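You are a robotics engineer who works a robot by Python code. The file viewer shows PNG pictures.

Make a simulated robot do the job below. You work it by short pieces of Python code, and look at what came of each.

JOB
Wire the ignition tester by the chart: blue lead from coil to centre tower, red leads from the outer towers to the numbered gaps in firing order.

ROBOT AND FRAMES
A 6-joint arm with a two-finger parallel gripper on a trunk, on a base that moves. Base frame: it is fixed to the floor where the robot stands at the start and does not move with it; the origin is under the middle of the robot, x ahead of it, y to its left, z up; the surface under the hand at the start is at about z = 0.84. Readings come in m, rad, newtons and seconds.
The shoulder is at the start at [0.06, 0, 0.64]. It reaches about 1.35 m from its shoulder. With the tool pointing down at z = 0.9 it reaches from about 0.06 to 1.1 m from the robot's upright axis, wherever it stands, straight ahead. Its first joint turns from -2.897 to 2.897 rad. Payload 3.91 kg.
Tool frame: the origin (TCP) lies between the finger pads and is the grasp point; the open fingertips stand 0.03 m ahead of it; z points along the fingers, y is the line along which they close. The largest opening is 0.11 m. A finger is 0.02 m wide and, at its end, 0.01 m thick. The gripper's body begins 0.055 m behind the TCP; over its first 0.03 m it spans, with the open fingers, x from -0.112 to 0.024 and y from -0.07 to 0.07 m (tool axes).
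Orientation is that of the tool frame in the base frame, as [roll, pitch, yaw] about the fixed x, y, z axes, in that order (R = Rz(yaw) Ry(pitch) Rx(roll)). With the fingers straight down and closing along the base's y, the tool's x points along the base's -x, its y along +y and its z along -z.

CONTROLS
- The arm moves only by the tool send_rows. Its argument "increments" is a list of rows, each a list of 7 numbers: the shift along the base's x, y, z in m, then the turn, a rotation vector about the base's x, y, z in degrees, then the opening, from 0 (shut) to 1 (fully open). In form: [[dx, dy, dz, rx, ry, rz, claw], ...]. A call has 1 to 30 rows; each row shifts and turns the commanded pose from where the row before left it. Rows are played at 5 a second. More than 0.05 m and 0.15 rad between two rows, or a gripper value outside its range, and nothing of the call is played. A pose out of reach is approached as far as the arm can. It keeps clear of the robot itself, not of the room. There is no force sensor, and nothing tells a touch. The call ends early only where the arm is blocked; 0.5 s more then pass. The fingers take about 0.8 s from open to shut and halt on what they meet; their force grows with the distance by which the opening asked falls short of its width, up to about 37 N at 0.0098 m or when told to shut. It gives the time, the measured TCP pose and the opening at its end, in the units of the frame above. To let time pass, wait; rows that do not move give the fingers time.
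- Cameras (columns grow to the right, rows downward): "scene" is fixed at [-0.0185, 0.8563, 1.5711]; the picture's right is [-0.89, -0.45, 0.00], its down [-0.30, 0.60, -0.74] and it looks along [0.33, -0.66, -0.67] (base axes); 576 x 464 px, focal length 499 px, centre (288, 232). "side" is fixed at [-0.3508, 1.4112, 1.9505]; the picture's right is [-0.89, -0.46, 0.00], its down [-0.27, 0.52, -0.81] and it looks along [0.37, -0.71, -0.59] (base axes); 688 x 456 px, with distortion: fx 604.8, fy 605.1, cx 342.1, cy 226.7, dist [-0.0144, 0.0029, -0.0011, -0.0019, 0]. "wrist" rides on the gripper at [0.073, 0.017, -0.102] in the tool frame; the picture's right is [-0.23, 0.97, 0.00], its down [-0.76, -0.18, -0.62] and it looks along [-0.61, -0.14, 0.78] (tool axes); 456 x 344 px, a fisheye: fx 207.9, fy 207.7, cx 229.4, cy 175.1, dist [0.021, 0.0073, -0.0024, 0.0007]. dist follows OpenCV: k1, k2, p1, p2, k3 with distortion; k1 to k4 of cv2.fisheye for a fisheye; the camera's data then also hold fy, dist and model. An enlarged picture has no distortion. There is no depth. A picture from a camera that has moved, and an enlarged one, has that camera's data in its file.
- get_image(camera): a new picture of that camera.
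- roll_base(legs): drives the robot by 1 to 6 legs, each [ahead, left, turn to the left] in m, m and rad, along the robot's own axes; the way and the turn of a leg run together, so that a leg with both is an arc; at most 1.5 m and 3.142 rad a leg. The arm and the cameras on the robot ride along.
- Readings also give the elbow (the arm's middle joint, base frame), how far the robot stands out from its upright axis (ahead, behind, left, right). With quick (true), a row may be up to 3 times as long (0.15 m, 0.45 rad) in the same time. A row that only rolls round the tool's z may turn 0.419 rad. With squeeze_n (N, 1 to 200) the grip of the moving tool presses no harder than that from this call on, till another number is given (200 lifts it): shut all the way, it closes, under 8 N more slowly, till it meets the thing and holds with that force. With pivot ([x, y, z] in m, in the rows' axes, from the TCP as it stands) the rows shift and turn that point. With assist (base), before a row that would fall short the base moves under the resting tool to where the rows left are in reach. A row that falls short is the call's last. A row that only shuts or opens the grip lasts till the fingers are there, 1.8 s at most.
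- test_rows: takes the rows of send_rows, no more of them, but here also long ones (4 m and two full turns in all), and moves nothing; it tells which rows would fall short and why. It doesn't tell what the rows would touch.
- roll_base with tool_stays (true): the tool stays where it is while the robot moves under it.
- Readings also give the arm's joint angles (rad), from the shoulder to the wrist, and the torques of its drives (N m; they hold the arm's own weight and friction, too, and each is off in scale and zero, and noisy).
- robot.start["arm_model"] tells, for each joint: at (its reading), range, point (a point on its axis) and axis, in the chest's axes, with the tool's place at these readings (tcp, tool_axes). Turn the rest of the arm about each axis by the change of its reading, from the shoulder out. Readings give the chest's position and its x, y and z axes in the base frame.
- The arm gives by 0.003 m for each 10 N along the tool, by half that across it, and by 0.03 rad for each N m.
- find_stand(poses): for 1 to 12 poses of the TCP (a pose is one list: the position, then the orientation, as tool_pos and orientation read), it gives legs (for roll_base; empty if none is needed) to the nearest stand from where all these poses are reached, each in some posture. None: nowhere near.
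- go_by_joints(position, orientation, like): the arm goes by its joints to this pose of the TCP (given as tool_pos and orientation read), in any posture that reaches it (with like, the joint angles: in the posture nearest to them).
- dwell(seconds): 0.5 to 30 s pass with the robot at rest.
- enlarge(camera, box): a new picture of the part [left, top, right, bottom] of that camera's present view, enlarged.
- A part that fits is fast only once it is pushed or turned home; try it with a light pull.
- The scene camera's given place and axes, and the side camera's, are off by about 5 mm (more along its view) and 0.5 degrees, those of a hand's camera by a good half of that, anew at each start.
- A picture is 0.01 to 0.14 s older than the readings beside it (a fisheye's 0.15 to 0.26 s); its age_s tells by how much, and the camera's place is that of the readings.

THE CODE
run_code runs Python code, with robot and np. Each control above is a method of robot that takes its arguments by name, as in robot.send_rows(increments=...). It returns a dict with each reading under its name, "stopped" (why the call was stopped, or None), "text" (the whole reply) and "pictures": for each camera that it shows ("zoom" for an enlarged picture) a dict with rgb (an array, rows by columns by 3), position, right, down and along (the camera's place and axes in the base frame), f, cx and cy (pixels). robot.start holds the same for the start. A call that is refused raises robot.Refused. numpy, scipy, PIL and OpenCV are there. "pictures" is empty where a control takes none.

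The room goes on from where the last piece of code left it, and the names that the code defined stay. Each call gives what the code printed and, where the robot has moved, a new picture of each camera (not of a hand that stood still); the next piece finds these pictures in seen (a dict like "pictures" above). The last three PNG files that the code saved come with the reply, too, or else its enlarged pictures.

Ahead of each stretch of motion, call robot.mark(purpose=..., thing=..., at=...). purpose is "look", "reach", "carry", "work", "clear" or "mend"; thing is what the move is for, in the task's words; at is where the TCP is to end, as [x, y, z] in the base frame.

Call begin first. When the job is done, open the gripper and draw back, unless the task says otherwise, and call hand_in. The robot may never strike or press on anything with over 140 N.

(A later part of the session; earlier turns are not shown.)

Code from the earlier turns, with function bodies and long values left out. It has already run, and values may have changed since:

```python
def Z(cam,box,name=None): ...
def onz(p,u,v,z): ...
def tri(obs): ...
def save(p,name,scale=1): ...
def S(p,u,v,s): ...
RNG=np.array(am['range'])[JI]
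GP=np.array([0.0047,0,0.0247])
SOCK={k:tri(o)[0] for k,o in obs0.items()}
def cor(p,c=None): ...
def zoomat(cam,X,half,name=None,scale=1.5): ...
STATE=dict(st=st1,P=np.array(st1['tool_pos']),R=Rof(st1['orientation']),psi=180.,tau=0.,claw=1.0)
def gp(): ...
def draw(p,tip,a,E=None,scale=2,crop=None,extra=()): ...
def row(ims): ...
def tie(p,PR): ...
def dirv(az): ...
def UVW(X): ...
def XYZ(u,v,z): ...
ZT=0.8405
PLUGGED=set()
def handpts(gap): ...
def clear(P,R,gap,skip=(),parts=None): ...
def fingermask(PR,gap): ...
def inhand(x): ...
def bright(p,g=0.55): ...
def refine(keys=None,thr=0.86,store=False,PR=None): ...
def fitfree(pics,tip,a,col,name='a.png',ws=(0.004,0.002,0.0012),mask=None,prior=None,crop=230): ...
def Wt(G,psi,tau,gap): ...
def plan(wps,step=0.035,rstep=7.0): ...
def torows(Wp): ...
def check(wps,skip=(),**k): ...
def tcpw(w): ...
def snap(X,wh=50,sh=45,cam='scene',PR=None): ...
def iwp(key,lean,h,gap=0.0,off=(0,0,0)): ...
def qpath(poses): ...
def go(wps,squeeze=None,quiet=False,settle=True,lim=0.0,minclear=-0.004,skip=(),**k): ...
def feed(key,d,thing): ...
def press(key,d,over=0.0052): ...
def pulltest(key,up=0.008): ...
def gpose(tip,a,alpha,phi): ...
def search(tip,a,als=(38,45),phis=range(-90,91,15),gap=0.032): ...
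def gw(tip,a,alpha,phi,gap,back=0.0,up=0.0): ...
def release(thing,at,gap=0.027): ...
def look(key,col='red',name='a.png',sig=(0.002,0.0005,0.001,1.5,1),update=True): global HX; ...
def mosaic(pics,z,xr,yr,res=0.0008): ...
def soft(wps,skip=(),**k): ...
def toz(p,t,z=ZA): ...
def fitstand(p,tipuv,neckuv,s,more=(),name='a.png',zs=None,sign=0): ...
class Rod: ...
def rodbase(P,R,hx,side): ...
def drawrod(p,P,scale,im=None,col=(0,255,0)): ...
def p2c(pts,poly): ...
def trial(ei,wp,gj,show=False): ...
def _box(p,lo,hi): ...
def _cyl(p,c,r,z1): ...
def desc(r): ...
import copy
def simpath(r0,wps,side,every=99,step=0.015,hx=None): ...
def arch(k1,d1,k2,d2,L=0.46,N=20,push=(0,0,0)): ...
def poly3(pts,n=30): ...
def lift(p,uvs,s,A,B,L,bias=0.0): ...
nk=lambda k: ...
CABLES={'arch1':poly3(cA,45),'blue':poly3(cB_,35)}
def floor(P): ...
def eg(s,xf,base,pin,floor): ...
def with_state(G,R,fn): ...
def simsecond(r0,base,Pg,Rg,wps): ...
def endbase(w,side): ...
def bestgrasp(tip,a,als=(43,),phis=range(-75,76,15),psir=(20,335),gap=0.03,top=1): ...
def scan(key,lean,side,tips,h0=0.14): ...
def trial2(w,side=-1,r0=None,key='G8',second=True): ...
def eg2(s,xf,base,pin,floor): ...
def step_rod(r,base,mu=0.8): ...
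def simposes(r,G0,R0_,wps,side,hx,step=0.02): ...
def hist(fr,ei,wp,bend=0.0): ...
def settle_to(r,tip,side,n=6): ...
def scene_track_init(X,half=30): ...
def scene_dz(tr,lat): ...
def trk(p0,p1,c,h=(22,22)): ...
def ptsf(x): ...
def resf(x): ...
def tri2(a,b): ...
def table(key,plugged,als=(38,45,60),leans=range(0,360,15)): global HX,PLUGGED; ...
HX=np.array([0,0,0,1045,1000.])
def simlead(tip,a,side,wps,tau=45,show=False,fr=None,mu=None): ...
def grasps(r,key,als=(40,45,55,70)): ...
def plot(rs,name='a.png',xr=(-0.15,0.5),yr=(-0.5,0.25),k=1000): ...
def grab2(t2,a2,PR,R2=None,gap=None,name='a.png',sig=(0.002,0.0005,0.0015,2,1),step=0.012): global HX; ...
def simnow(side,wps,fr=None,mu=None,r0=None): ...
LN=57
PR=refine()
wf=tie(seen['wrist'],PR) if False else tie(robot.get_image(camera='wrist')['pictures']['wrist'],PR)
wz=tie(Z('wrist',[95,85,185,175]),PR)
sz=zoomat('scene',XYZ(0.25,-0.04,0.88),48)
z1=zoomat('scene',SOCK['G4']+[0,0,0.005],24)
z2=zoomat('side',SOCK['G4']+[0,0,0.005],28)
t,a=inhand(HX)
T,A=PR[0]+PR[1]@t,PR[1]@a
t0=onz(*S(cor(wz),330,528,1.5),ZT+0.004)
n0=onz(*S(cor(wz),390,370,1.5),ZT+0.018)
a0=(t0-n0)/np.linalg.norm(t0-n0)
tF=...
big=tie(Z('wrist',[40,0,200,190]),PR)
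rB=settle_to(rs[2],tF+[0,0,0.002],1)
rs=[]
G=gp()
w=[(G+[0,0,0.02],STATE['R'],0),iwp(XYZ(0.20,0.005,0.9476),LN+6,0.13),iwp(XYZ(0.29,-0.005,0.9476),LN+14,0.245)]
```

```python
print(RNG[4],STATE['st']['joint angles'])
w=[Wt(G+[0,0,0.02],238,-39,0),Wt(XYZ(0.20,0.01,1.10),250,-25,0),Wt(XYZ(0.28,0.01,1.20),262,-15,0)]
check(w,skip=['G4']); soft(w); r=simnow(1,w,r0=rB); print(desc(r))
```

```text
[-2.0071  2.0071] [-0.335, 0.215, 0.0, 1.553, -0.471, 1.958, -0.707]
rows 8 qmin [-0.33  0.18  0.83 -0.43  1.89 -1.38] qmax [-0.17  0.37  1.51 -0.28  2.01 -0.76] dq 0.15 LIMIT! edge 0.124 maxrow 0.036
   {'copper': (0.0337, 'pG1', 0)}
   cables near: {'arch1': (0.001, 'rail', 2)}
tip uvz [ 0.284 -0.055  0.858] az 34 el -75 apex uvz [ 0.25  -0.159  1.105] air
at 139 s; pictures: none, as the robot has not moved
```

```python
w=[Wt(G+[0,0,0.016],237.5,-40.5,0),Wt(XYZ(0.185,0.012,1.08),251,-23,0),Wt(XYZ(0.28,0.005,1.225),264,-12,0)]
check(w,skip=['G4']); r=simnow(1,w,r0=rB); print(desc(r))
robot.mark(purpose='mend',thing='red lead',at=tcpw(w[-1]))
go(w,skip=['G4'])
sz=zoomat('scene',XYZ(0.28,-0.08,0.92),72); save(sz,'a.png',1.6)
```

```text
rows 9 qmin [-0.33  0.16  0.73 -0.44  1.83 -1.43] qmax [-0.15  0.39  1.51 -0.23  2.06 -0.76] dq 0.18 LIMIT! edge 0.117 maxrow 0.035
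   {'copper': (0.0335, 'pG1', 0)}
tip uvz [ 0.282 -0.061  0.878] az 39 el -76 apex uvz [ 0.255 -0.165  1.125] air
Traceback (most recent call last):
  File "code135", line 4, in <module>
    go(w,skip=['G4'])
    ~~^^^^^^^^^^^^^^^
  File "code62", line 12, in go
    if ((Q<RNG[:,0]+lim)|(Q>RNG[:,1]-lim)).any(): raise RuntimeError('joint limit on the path, not sent: %s %s'%(Q.min(0),Q.max(0)))
                                                  ^^^^^^^^^^^^^^^^^^^^^^^^^^^^^^^^^^^^^^^^^^^^^^^^^^^^^^^^^^^^^^^^^^^^^^^^^^^^^^^^^^
RuntimeError: joint limit on the path, not sent: [-0.3262  0.1642  0.7339 -0.4398  1.8333 -1.4259] [-0.146   0.3898  1.5056 -0.2302  2.0593 -0.7613]
at 139 s; pictures: none, as the robot has not moved
```

```python
w=[Wt(G+[0,0,0.016],237.5,-40.5,0),Wt(XYZ(0.20,0.005,1.06),256,-30,0),Wt(XYZ(0.28,0.0,1.225),288,-35,0)]
check(w,skip=['G4']); soft(w); r=simnow(1,w,r0=rB); print(desc(r))
Q=qpath(torows(plan(w))[1]); print(Q[:,4].round(2))
if Q[:,4].max()<1.99:
    robot.mark(purpose='mend',thing='red lead',at=tcpw(w[-1]))
    go(w,skip=['G4'])
    sz=zoomat('scene',XYZ(0.28,-0.08,0.92),72); save(sz,'a.png',1.6)
```

```text
rows 9 qmin [-0.33  0.18  0.99 -0.63  1.79 -1.8 ] qmax [-0.25  0.27  1.51 -0.45  1.93 -0.77] dq 0.14 ok edge 0.155 maxrow 0.035
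   {'copper': (0.0337, 'pG1', 0)}
   cables near: {'arch1': (0.002, 'rail', 0)}
tip uvz [ 0.302 -0.062  0.904] az 61 el -76 apex uvz [ 0.314 -0.166  1.154] air
[1.93 1.88 1.83 1.81 1.82 1.82 1.81 1.8  1.79]
t 142.0 gp [0.5869 0.1242 1.2263] err mm [ 0.1 -4.3  1.3] rot [ 0.02 -0.07 -0.37] gap 0.015 tq [-1.6, -28.29, 2.34, -25.21, -1.03, 0.26, 0.07]
at 142 s; pictures: scene, wrist, side, a.png
```

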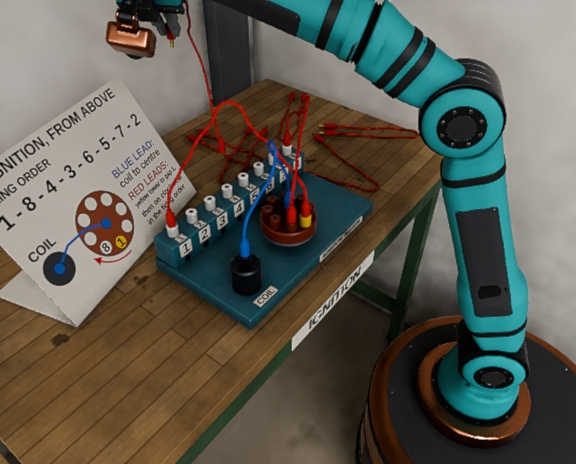

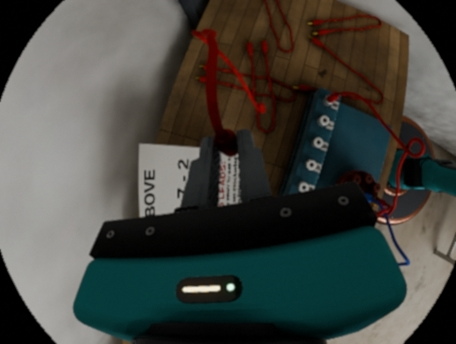

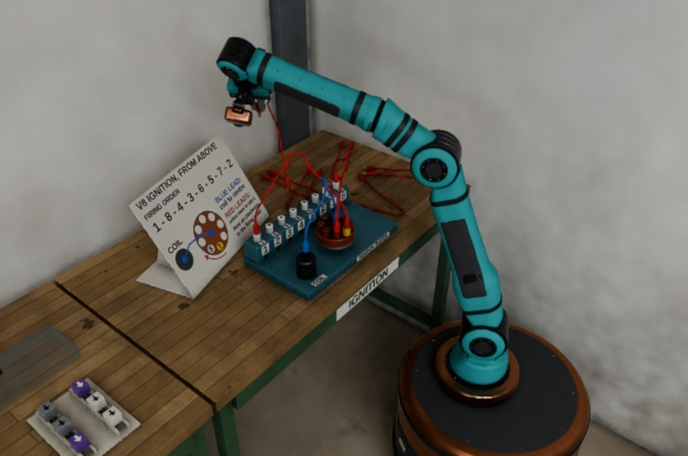

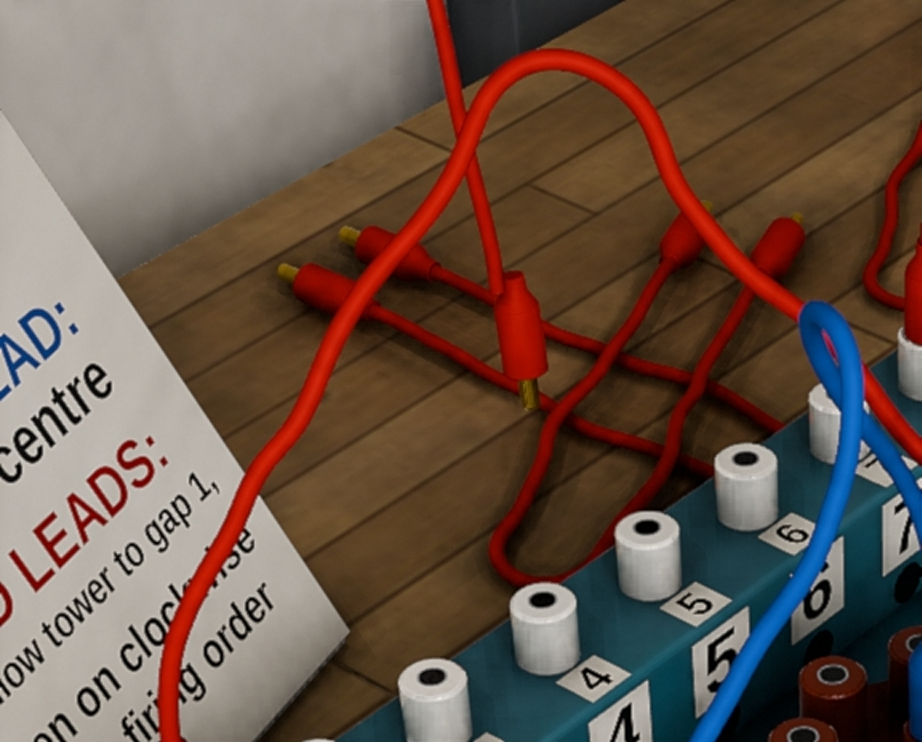

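```python
PR=refine(); wz=tie(Z('wrist',[190,20,330,160]),PR); sz=zoomat('scene',XYZ(0.28,-0.08,0.92),72)
save(bright(wz,.7),'a.png',2); save(sz,'b.png',1.6)
m=mosaic([wz],0.845,(0.42,0.8),(-0.25,0.2)); save(m,'c.png',1.5)
```

```text
holes ['G4', 'G5', 'G6', 'G7', 'T7', 'T8'] res 0.45 vs reading [-2.8  0.5  0.4] vs cmd [-2.7 -3.8  1.7] sd [0.28 0.43 0.44]
at 144 s; pictures: a.png, b.png, c.png
```

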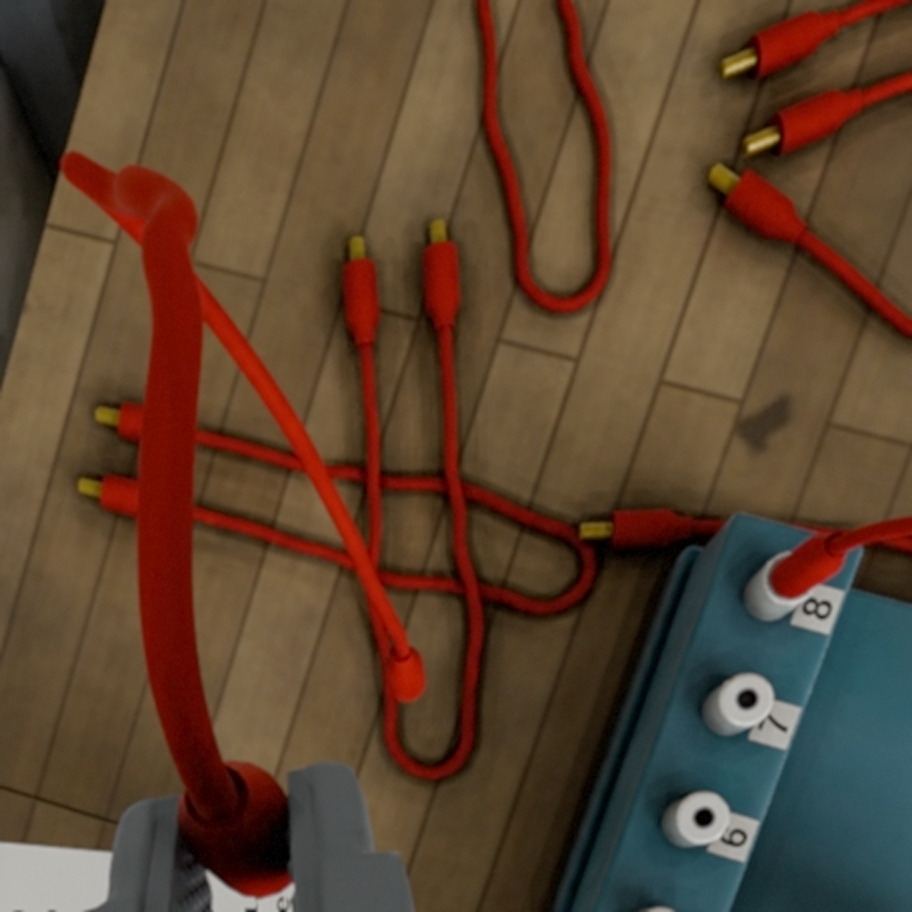

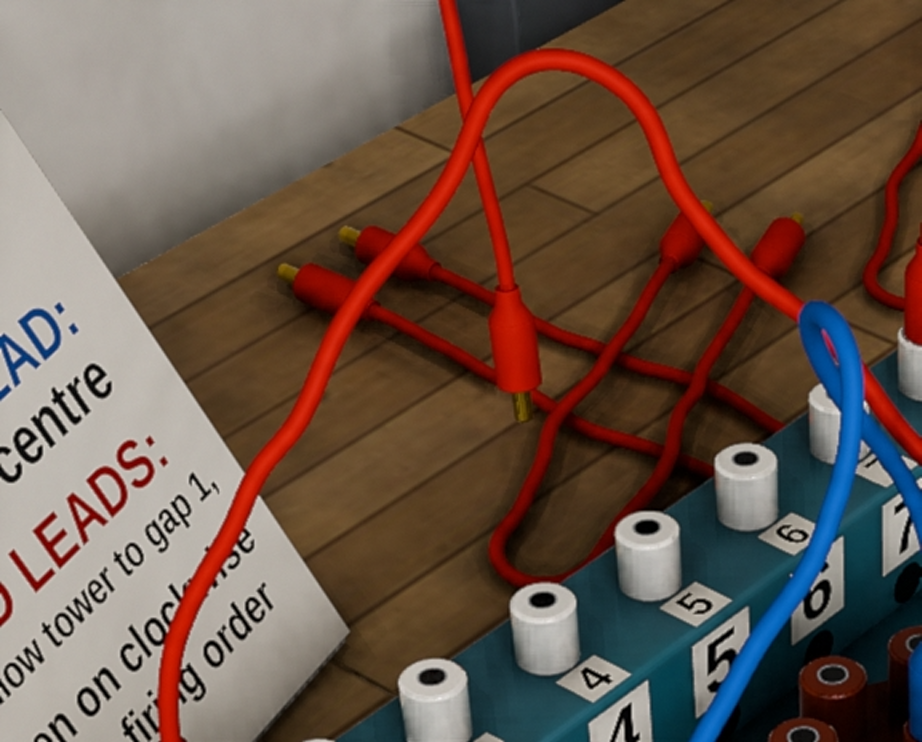

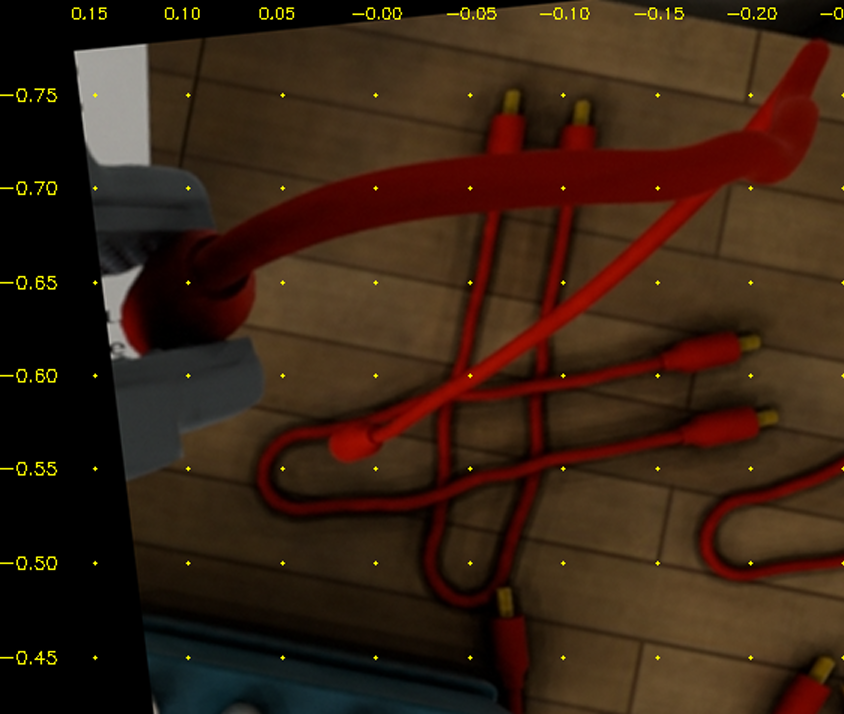

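```python
print(UVW(tri([(cor(wz),)+tuple(S(wz,408,690,2)[1:]),(cor(sz),)+tuple(S(sz,520,385,1.6)[1:])])[0] if False else np.zeros(3)))
rHang=simnow(1,[(gp()+[0,0,0.001],STATE['R'],0)],r0=r); print(desc(rHang))
rs=[]
w=[Wt([0.635,0.135,1.18],284,-37,0),Wt([0.615,0.125,1.09],275,-40,0),iwp(XYZ(0.21,-0.025,0.9476),76,0.036),iwp(XYZ(0.16,0.012,0.9476),61,0.02),iwp('G4',LN+1,0.007)]
check(w,skip=['G4']); soft(w)
for fr,mu in ((0.003,0.8),(0.006,1.2)):
    rHang.fr=fr; r1=simnow(1,w[:-2],r0=rHang,mu=mu); print(desc(r1),XYZ(*UVW(r1.P[-1])[0]).round(3)); rs.append(r1)
    r1=simnow(1,w,r0=rHang,mu=mu); print(desc(r1),r1.P[-1].round(3)); rs.append(r1)
plot(rs)
```

```text
[[-0.272  -0.2368  0.    ]]
tip uvz [ 0.299 -0.06   0.904] az 66 el -77 apex uvz [ 0.315 -0.165  1.154] air
rows 12 qmin [-0.34  0.21  0.96 -0.7   1.72 -1.78] qmax [-0.26  0.35  1.54 -0.47  1.96 -0.73] dq 0.13 ok edge 0.133 maxrow 0.033
   {'copper': (0.0241, 'pG1', 11), 'finger': (0.0392, 'G3', 11)}
   cables near: {'arch1': (0.002, 'body', 11), 'G1': (0.018, 'wrist', 11)}
tip uvz [ 0.323 -0.032  0.843] az 18 el -25 apex uvz [ 0.142 -0.186  0.976]  [0.623 0.089 0.843]
tip uvz [ 0.273 -0.022  0.843] az 12 el -34 apex uvz [ 0.071 -0.144  0.983]  [0.576 0.108 0.843]
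tip uvz [ 0.331 -0.031  0.843] az 17 el -26 apex uvz [ 0.143 -0.182  0.97 ]  [0.631 0.088 0.843]
tip uvz [ 0.3   -0.042  0.843] az 8 el -28 apex uvz [ 0.093 -0.153  0.981]  [0.599 0.083 0.843]
at 144 s; pictures: a.png
```

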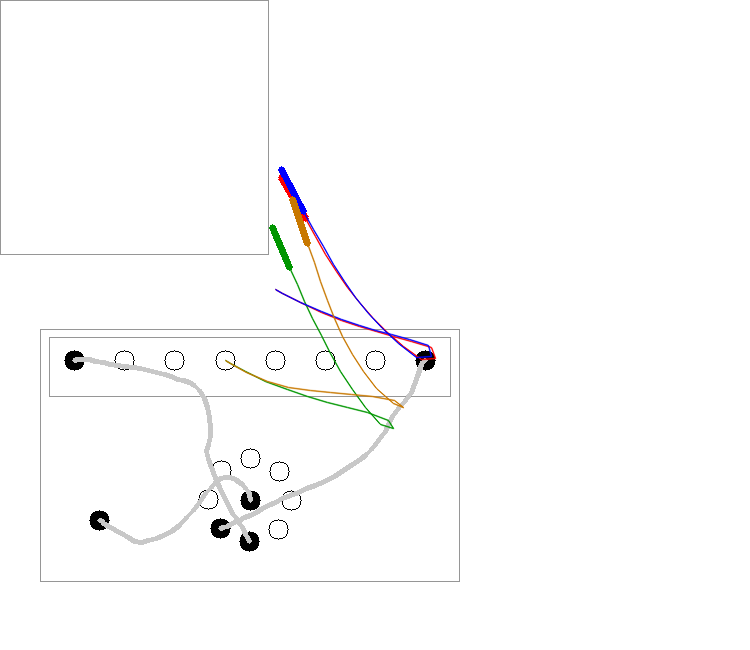

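```python
w[0]=Wt([0.642,0.135,1.18],284,-37,0); w[1]=Wt([0.62,0.125,1.09],275,-40,0)
robot.mark(purpose='carry',thing='red lead',at=tcpw(w[-1]))
go(w,skip=['G4'])
PR,d=look('G4')
big=tie(Z('wrist',[40,20,200,190]),PR); save(bright(big,0.7),'c.png',2)
```

```text
t 147.3 gp [0.4555 0.1777 0.9901] err mm [-0.9 -3.9  3.1] rot [-0.27  0.25 -0.16] gap 0.015 tq [-1.39, -26.9, 2.68, -26.75, -0.62, 1.34, -0.06]
holes ['T4', 'T5', 'T6', 'T7', 'T8', 'T3'] res 0.21 vs reading [-0.4  0.4 -0.6] vs cmd [-1.3 -3.5  2.5] sd [0.09 0.1  0.24]
in hand [-0.09 -0.15 -0.16] [41.9 -0. ] e 0.05
tip-hole mm [ 1.18 -1.52  8.59] axis [-0.004 -0.004 -1.   ]
at 147 s; pictures: scene, wrist, side, a.png, c.png
```

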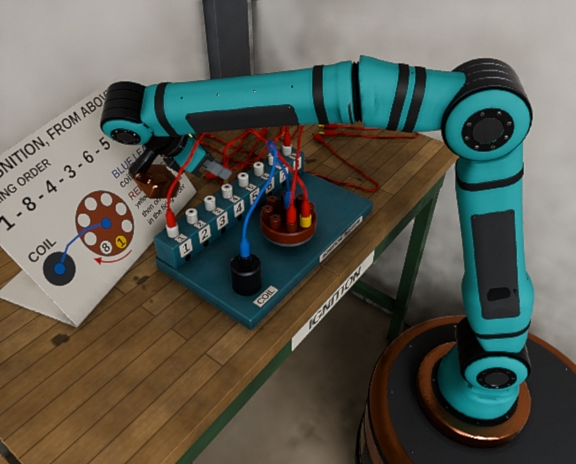

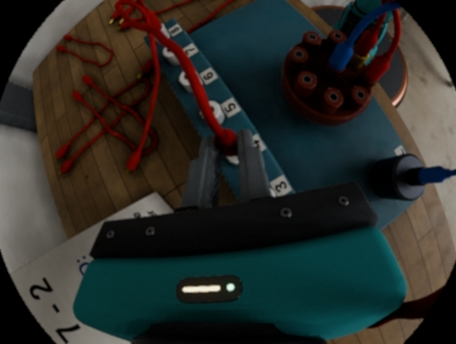

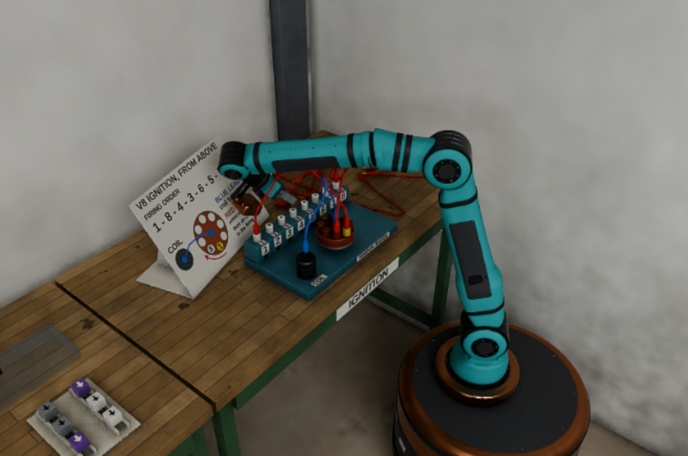

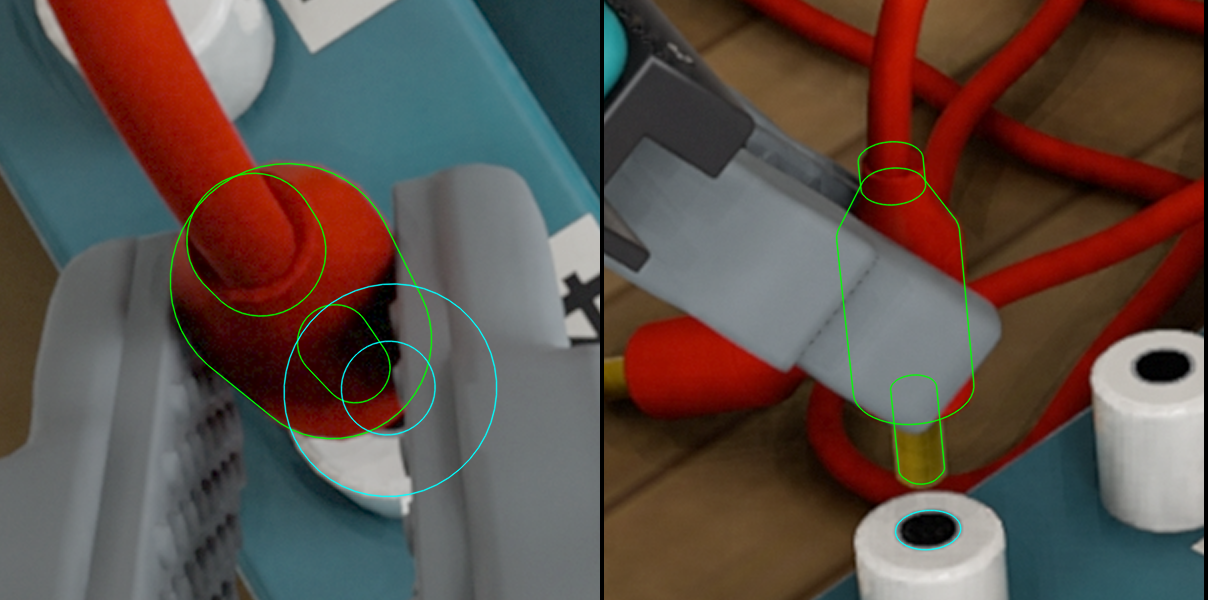

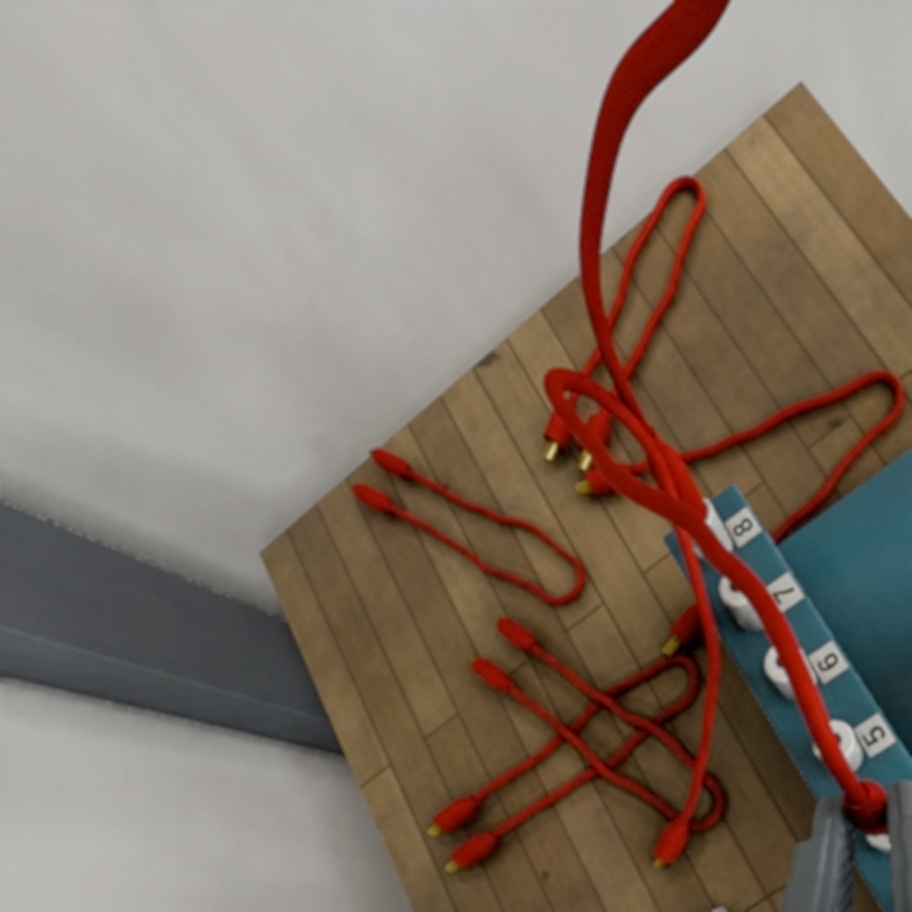

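```python
dd=d+np.array([-0.0002,0.0002,0])
d=feed('G4',dd,'red lead')
z2=zoomat('side',SOCK['G4']+[0,0,0.005],28); z1=zoomat('scene',SOCK['G4']+[0,0,0.0],24); save(row([bright(z1,.8)['rgb'][:450],bright(z2,.8)['rgb'][:450]]),'b.png')
```

```text
t 148.8 gp [0.4552 0.1804 0.9748] err mm [-0.2 -2.6  2.4] rot [-0.7   0.11 -0.02] gap 0.015 tq [-2.4, -26.11, 2.15, -23.93, 0.38, 1.28, 0.13]
holes ['T4', 'T5', 'T6', 'T7', 'T8', 'T3'] res 0.11 vs reading [-1.3 -0.7  2.6] vs cmd [-1.5 -3.3  4.9] sd [0.31 0.24 0.58]
tip-hole mm [-0.   -0.3  -3.57] axis [-0.004 -0.014 -1.   ]
at 149 s; pictures: scene, wrist, side, b.png
```

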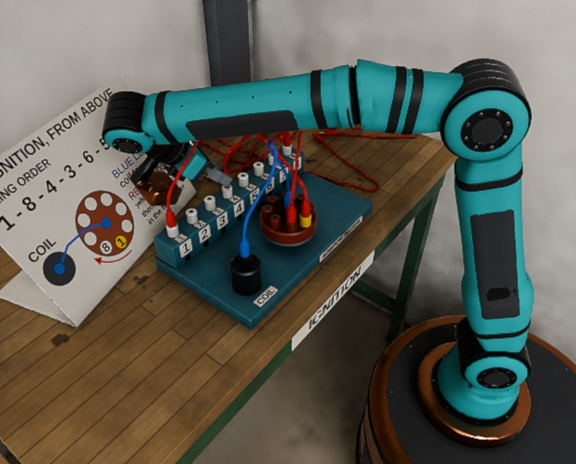

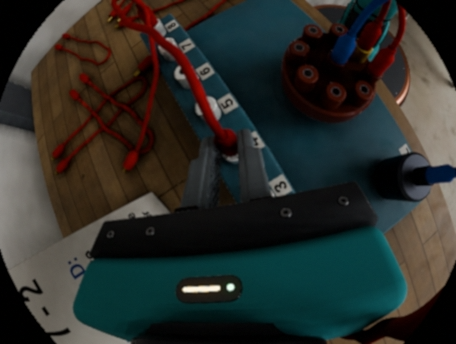

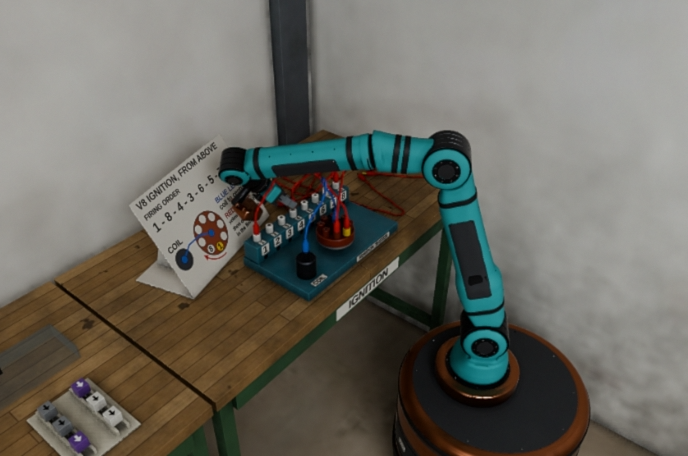

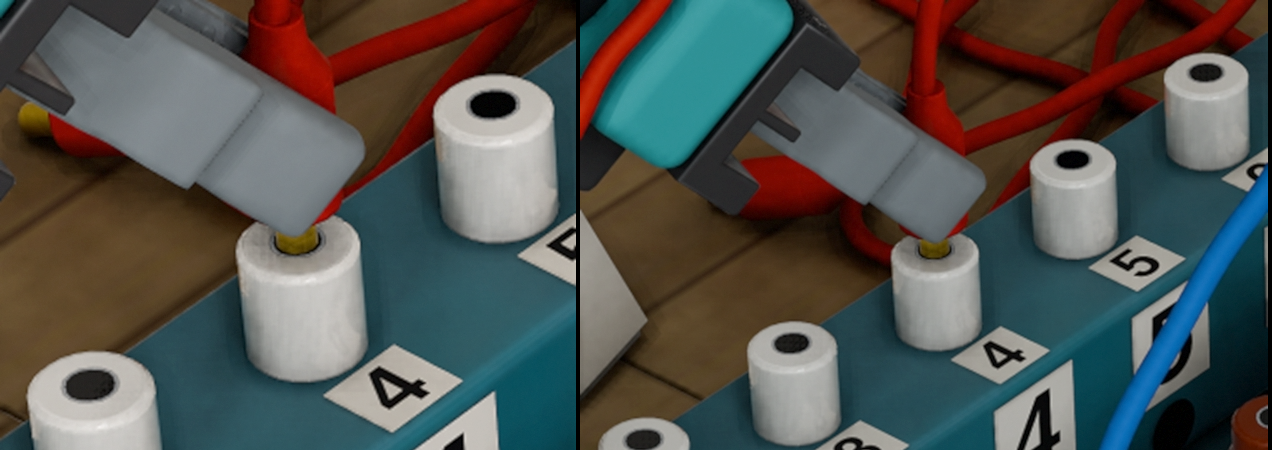

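```python
d=press('G4',d); z0=d[2]
if d[2]<-0.0132:
    d=pulltest('G4')
    if d[2]-z0<0.0012: PLUGGED.add('G4'); print('HOLDS')
PR=refine(); wz=tie(Z('wrist',[90,115,170,195]),PR); sz=zoomat('scene',XYZ(0.27,-0.05,0.87),48)
save(wz,'a.png',1.5); save(sz,'b.png',1.5)
```

```text
t 150.0 gp [0.4544 0.1794 0.9658] err mm [-1.  -3.5  9.2] rot [-1.03  0.02  0.22] gap 0.015 tq [-3.63, -18.14, 2.5, -10.86, 2.94, -0.15, -0.08]
holes ['T4', 'T5', 'T6', 'T7', 'T8', 'T3'] res 0.12 vs reading [-0.7  0.3 -0.1] vs cmd [-1.7 -3.2  9.1] sd [0.11 0.11 0.26]
tip-hole mm [ -0.07  -0.32 -15.2 ] axis [-0.    -0.017 -1.   ]
t 150.9 gp [0.4544 0.1793 0.9657] err mm [-0.9 -3.6  1.2] rot [-0.67 -0.06  0.1 ] gap 0.015 tq [-3.83, -27.38, 2.3, -23.56, 0.66, 2.06, -0.06]
holes ['T4', 'T5', 'T6', 'T7', 'T8', 'T3'] res 0.23 vs reading [-0.7  0.3  0.1] vs cmd [-1.6 -3.3  1.3] sd [0.11 0.12 0.26]
tip-hole mm [ -0.03  -0.3  -15.06] axis [-0.001 -0.012 -1.   ]
HOLDS
holes ['T4', 'T5', 'T6', 'T7', 'T8', 'T3'] res 0.24 vs reading [-0.7  0.3  0.1] vs cmd [-1.6 -3.3  1.3] sd [0.11 0.12 0.26]
at 151 s; pictures: scene, wrist, side, a.png, b.png
```

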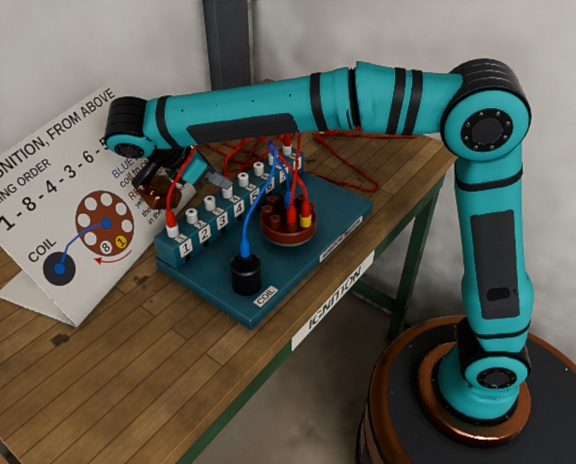

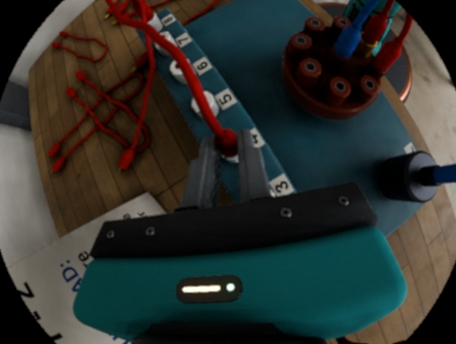

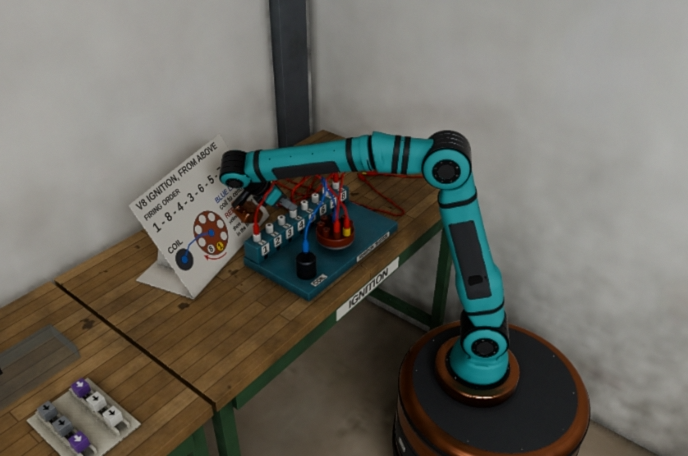

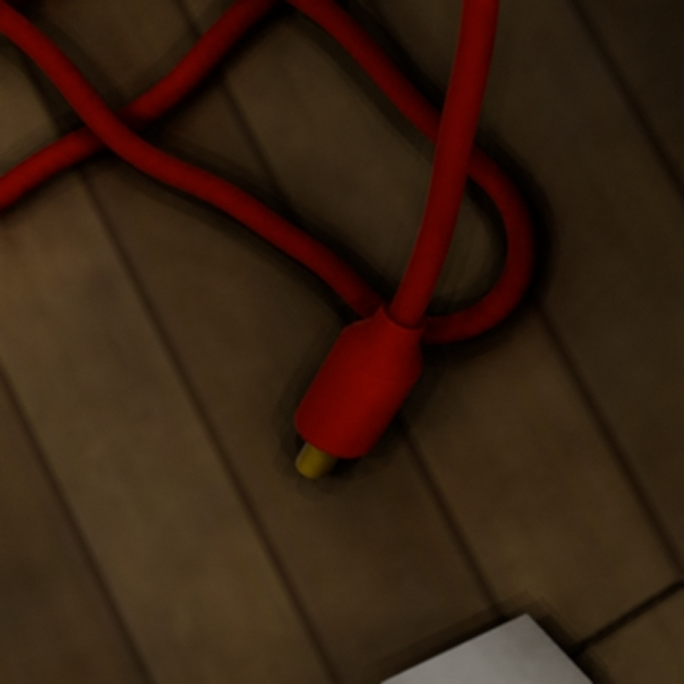

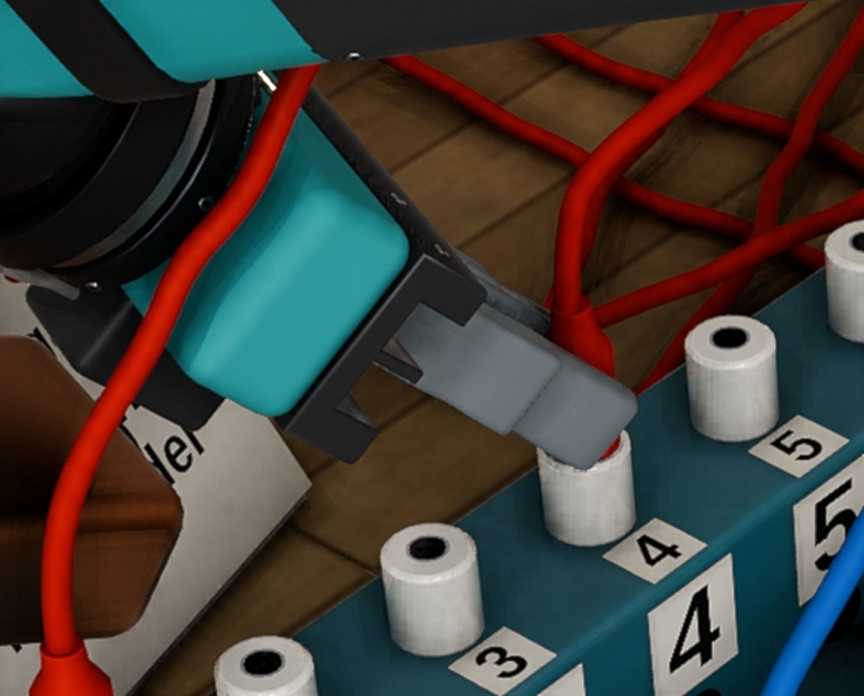

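```python
d=pulltest('G4',0.003)
def seat(key,d,thing):
    PR=refine(); b0=(PR[0]+PR[1]@GP-gp())[2]
    d=feed(key,d,thing)
    if d[2]>-0.0028: print('NOT ENTERED'); return d
    return home(key,d,b0)
def home(key,d,b0):
    d=press(key,d,over=0.0045)
    if d[2]>-0.0132: print('NOT HOME'); return d
    PR=refine(); defl=(PR[0]+PR[1]@GP-gp())[2]-b0
    z0=d[2]; d=pulltest(key,float(np.clip(defl+0.003,0.006,0.012)))
    if d[2]-z0<0.0012: PLUGGED.add(key); print('HOLDS',key)
    else: print('CAME UP')
    return d
def standprior(zs): return lambda t,b:np.array([(t[2]-(zs+max(0.003*np.sqrt(1-b[2]**2),0.0084*np.sqrt(1-b[2]**2)+0.0147*b[2])))/0.0004])
t0=onz(*S(cor(wz),310,472,1.5),ZT+0.003); n0=onz(*S(cor(wz),403,315,1.5),ZT+0.03); a0=(t0-n0)/np.linalg.norm(t0-n0)
tF,aF=fitfree([wz],t0,a0,'red',prior=standprior(ZT))
search(tF,aF,als=(38,43),phis=(-30,-15,0,15),gap=0.028)
```

```text
t 151.6 gp [0.4542 0.1792 0.9659] err mm [-1.2 -3.7 -1.7] rot [-0.26 -0.37  0.02] gap 0.015 tq [-4.45, -32.12, 3.12, -29.64, -0.27, 4.16, -0.01]
holes ['T4', 'T5', 'T6', 'T7', 'T8', 'T3'] res 0.28 vs reading [-0.5  0.1  0.4] vs cmd [-1.6 -3.6 -1.3] sd [0.19 0.15 0.39]
tip-hole mm [  0.13  -0.36 -14.7 ] axis [ 0.005 -0.005 -1.   ]
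tip [0.6051 0.0557 0.8416] uvz [ 0.3118 -0.0681  0.8416] az -3.4 el -23.5 e 0.11
38 -30 lean -152 tilt 37 camside 151 [(-0.0061, 'cam', 'G6'), (-0.0029, 'finger', 'table'), (0.0077, 'wrist', 'pG8')] [ 0.14  0.07  1.93  0.59  0.69 -0.12] cam uvz [ 0.163 -0.085  0.939]
38 -15 lean -165 tilt 31 camside 163 [(-0.0078, 'cam', 'G6'), (0.0018, 'finger', 'table'), (0.0246, 'wrist', 'G7')] [ 0.08  0.07  1.91  0.28  0.67 -0.04] cam uvz [ 0.161 -0.077  0.937]
38 0 lean 177 tilt 29 camside 177 [(-0.0081, 'cam', 'G6'), (0.0073, 'finger', 'table'), (0.0288, 'wrist', 'G6')] [ 0.02  0.07  1.9  -0.03  0.68  0.05] cam uvz [ 0.159 -0.071  0.934]
38 15 lean 158 tilt 31 camside -170 [(-0.01, 'cam', 'row'), (0.0018, 'finger', 'table'), (0.0184, 'copper', 'chart')] [-0.04  0.07  1.9  -0.33  0.69  0.13] cam uvz [ 0.156 -0.065  0.929]
43 -30 lean -145 tilt 34 camside 154 [(-0.0027, 'finger', 'table'), (0.0048, 'cam', 'G6'), (0.0221, 'wrist', 'pG8')] [ 0.15  0.09  1.89  0.56  0.79 -0.11] cam uvz [ 0.17  -0.09   0.947]
43 -15 lean -160 tilt 26 camside 165 [(0.0001, 'cam', 'G6'), (0.002, 'finger', 'table'), (0.0389, 'wrist', 'G7')] [ 0.09  0.09  1.86  0.27  0.78 -0.03] cam uvz [ 0.169 -0.08   0.947]
43 0 lean 177 tilt 24 camside 177 [(-0.003, 'cam', 'G6'), (0.0075, 'finger', 'table'), (0.042, 'wrist', 'G6')] [ 0.02  0.09  1.85 -0.02  0.78  0.04] cam uvz [ 0.166 -0.07   0.944]
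43 15 lean 153 tilt 26 camside -172 [(-0.0061, 'cam', 'G6'), (0.002, 'finger', 'table'), (0.0152, 'copper', 'chart')] [-0.04  0.1   1.86 -0.31  0.8   0.12] cam uvz [ 0.163 -0.061  0.939]
at 152 s; pictures: scene, wrist, side, a.png
```

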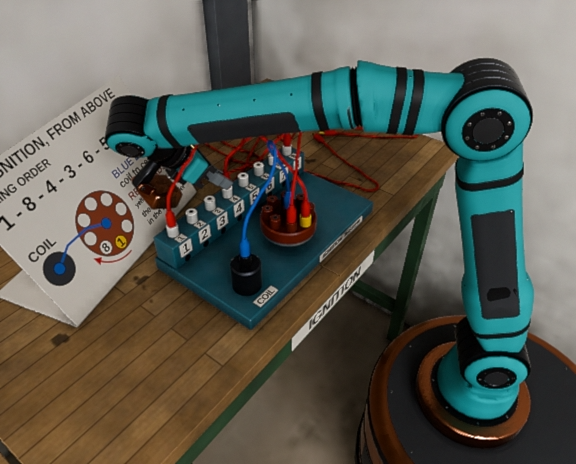

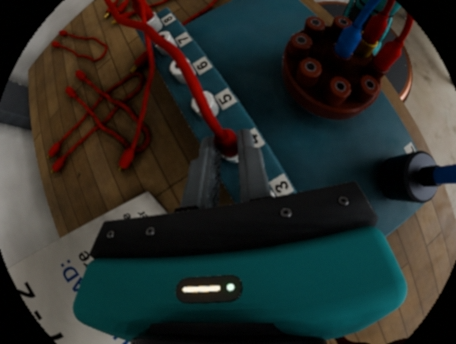

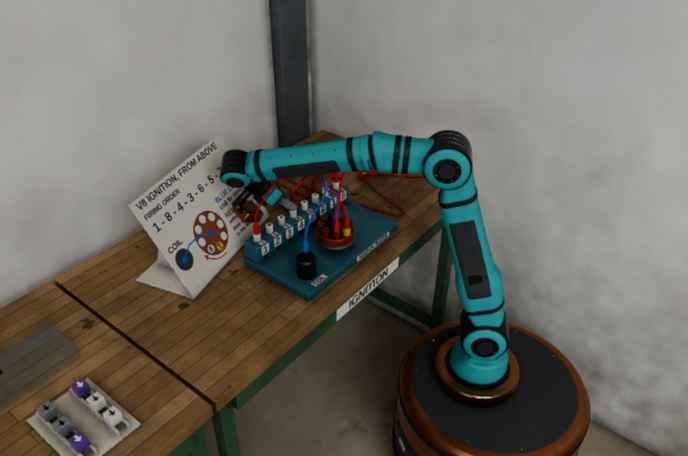

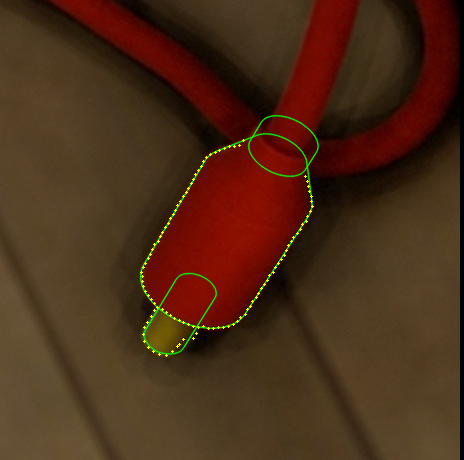

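```python
for al in (44,46,48,50):
    o=[]
    for phi in (-5,-10,-15,-20,-25,-30):
        P,R,h=gpose(tF,aF,al,phi); c={a_:d_ for d_,a_,k in clear(P,R,0.025)}; o.append('%d: cam %.1f fin %.1f cop %.0f'%(phi,c['cam']*1000,c['finger']*1000,c['copper']*1000))
    print(al,' | '.join(o))
table('T3',PLUGGED,als=(44,46,48,50),leans=range(328,344,2))
print({k:(v.min(0).round(3),v.max(0).round(3)) for k,v in handpts(0.025).items()})
```

```text
44 -5: cam 0.2 fin 5.8 cop 54 | -10: cam 1.6 fin 4.0 cop 63 | -15: cam 2.4 fin 2.4 cop 71 | -20: cam 4.0 fin 0.8 cop 79 | -25: cam 6.0 fin -0.6 cop 72 | -30: cam 4.9 fin -1.9 cop 65
46 -5: cam 5.2 fin 5.9 cop 54 | -10: cam 6.4 fin 4.1 cop 62 | -15: cam 7.7 fin 2.5 cop 71 | -20: cam 8.9 fin 0.9 cop 77 | -25: cam 8.7 fin -0.5 cop 71 | -30: cam 5.4 fin -1.8 cop 64
48 -5: cam 9.7 fin 6.0 cop 53 | -10: cam 11.0 fin 4.3 cop 62 | -15: cam 12.5 fin 2.6 cop 70 | -20: cam 13.9 fin 1.1 cop 76 | -25: cam 12.0 fin -0.4 cop 69 | -30: cam 8.8 fin -1.7 cop 62
50 -5: cam 14.6 fin 6.1 cop 53 | -10: cam 16.0 fin 4.4 cop 62 | -15: cam 17.6 fin 2.7 cop 70 | -20: cam 18.8 fin 1.2 cop 74 | -25: cam 15.7 fin -0.3 cop 67 | -30: cam 12.9 fin -1.6 cop 60
T3
   44 330:0f/8 332:0f/9 334:1f/9 336:2f/10 338:3f/11 340:2c/11
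   46 330:0f/8 332:0f/9 334:1f/10 336:2f/10 338:3f/11 340:2c/11
   48 330:0f/4 332:1f/7 334:1f/6 336:2f/8 338:3f/9 340:1c/10
   50 330:0c/2 332:0c/5 334:0c/2 336:0c/6 338:0c/6X
{'finger': (array([-0.011, -0.028, -0.055]), array([0.011, 0.028, 0.03 ])), 'rail': (array([-0.024, -0.07 , -0.085]), array([ 0.024,  0.07 , -0.055])), 'body': (array([-0.031, -0.07 , -0.115]), array([ 0.031,  0.07 , -0.08 ])), 'cam': (array([ 0.055, -0.003, -0.135]), array([ 0.096,  0.037, -0.092])), 'copper': (array([-0.112, -0.05 , -0.149]), array([-0.04 ,  0.022, -0.035])), 'wrist': (array([-0.058, -0.058, -0.26 ]), array([ 0.058,  0.058, -0.14 ]))}
at 152 s; pictures: none, as the robot has not moved
```

```python
CABLES['B']=poly3(np.array([XYZ(*p) for p in [(0.14,0.025,0.99),(0.14,0.015,1.03),(0.142,-0.03,1.045),(0.147,-0.09,1.03),(0.16,-0.16,1.0),(0.16,-0.2,0.99),(0.15,-0.19,0.97),(0.19,-0.13,0.92)]]),30)
wf=tie(seen['wrist'],refine()); save(drawrod(wf,CABLES['B'],2),'a.png')
G0=gp(); L=dirv(58); AL,PH_=46.5,-7
w=[Wt(G0+L*0.022+[0,0,0.006],237,-40,0.027),Wt(XYZ(0.225,0.035,1.0),222,-20,0.027),Wt(XYZ(0.30,-0.035,0.965),188,10,0.026),gw(tF,aF,AL,PH_,0.026,back=0.032)]
check(w); soft(w,skip=['G4'])
```

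```text
holes ['T4', 'T5', 'T6', 'T7', 'T8', 'T3'] res 0.28 vs reading [-0.5  0.1  0.3] vs cmd [-1.6 -3.6 -1.4] sd [0.19 0.15 0.39]
rows 14 qmin [-0.34  0.13  1.34 -0.41  0.91 -0.68] qmax [0.06 0.28 1.76 0.11 1.93 0.01] dq 0.13 ok edge 0.150 maxrow 0.035
   {'finger': (0.0126, 'pG4', 0), 'copper': (0.0049, 'chart', 7), 'cam': (0.036, 'G6', 13)}
   cables near: {'B': (0.024, 'cam', 12), 'G1': (0.007, 'body', 0), 'arch1': (0.002, 'rail', 1)}
at 152 s; pictures: a.png
```

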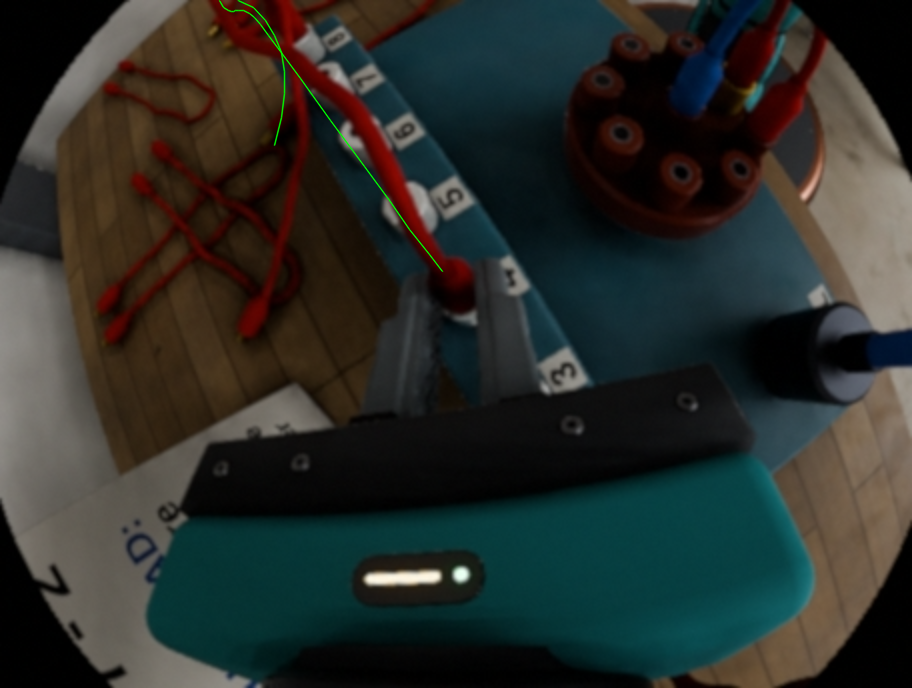

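```python
w=[Wt(G0+L*0.022+[0,0,0.006],237,-40,0.027),Wt(XYZ(0.205,0.02,1.0),224,-18,0.027),Wt(XYZ(0.275,-0.055,0.97),188,12,0.026),gw(tF,aF,AL,PH_,0.026,back=0.032)]
check(w); soft(w,skip=['G4'])
```

```text
rows 14 qmin [-0.34  0.12  1.42 -0.4   0.91 -0.68] qmax [0.06 0.25 1.76 0.11 1.93 0.01] dq 0.12 ok edge 0.163 maxrow 0.035
   {'finger': (0.012, 'pG4', 0), 'copper': (0.0326, 'pG1', 0), 'cam': (0.036, 'G6', 13)}
   cables near: {'B': (0.012, 'cam', 12), 'G1': (0.005, 'body', 0), 'arch1': (0.001, 'rail', 1)}
at 152 s; pictures: none, as the robot has not moved
```

```python
release('red lead',tcpw(w[0]),0.027)
w[0]=Wt(gp()+L*0.022+[0,0,0.006],237,-40,0.027)
robot.mark(purpose='reach',thing='red lead',at=tcpw(gw(tF,aF,AL,PH_,0.026)))
go(w)
PR=refine(); wa,sa=snap(tF-aF*0.025,PR=PR)
t2,a2=fitfree([wa,sa],tF,aF,'red',mask=fingermask(PR,0.026))
```

```text
t 156.9 gp [0.5882 0.0535 0.8847] err mm [-1.2 -1.4  1.6] rot [0.05 0.16 0.15] gap 0.0269 tq [-1.03, -23.85, 2.84, -27.77, -0.04, -0.17, 0.01]
holes [] res 0.00 vs reading [ 0. -0.  0.] vs cmd [-1.2 -1.4  1.6] sd [1.04 1.1  1.06]
tip [0.6075 0.054  0.8224] uvz [ 0.3144 -0.0694  0.8224] az 57.3 el -13.1 e 0.07
at 157 s; pictures: scene, wrist, side, a.png
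```

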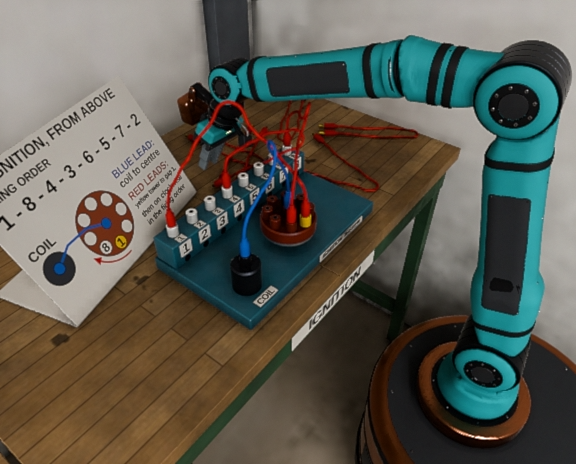

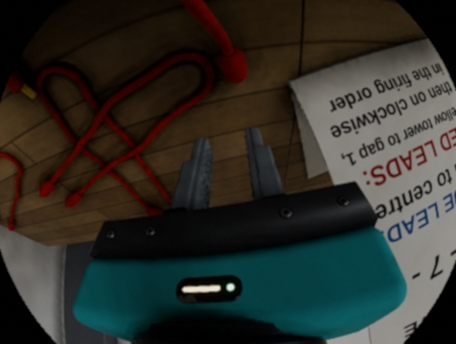

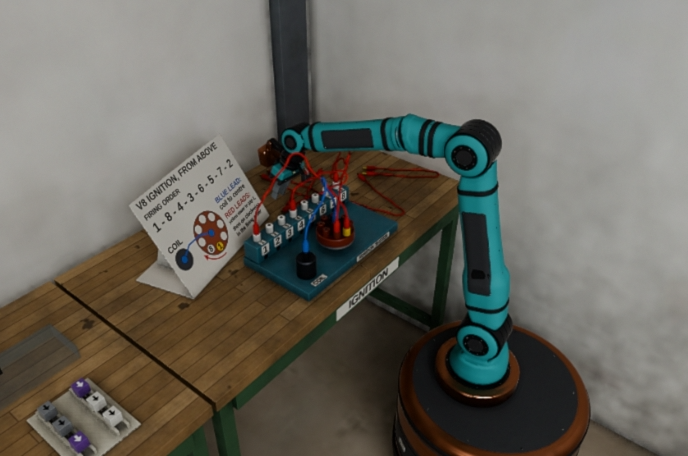

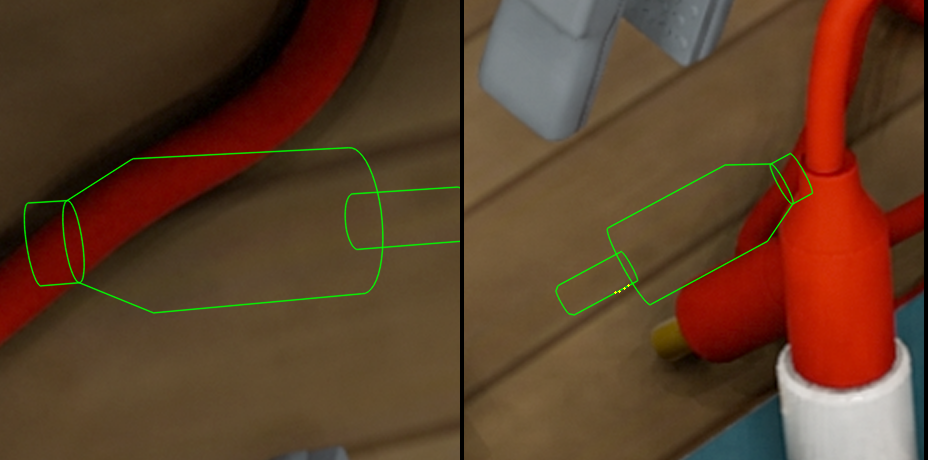

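```python
wz=tie(Z('wrist',[170,0,290,110]),PR); sz=zoomat('scene',XYZ(0.2,-0.06,0.92),72); s2=zoomat('scene',XYZ(0.25,-0.04,0.86),40)
save(bright(wz,.7),'a.png',1.5); save(sz,'b.png',2); save(s2,'c.png',1.5)
```

```text
at 157 s; pictures: a.png, b.png, c.png
```

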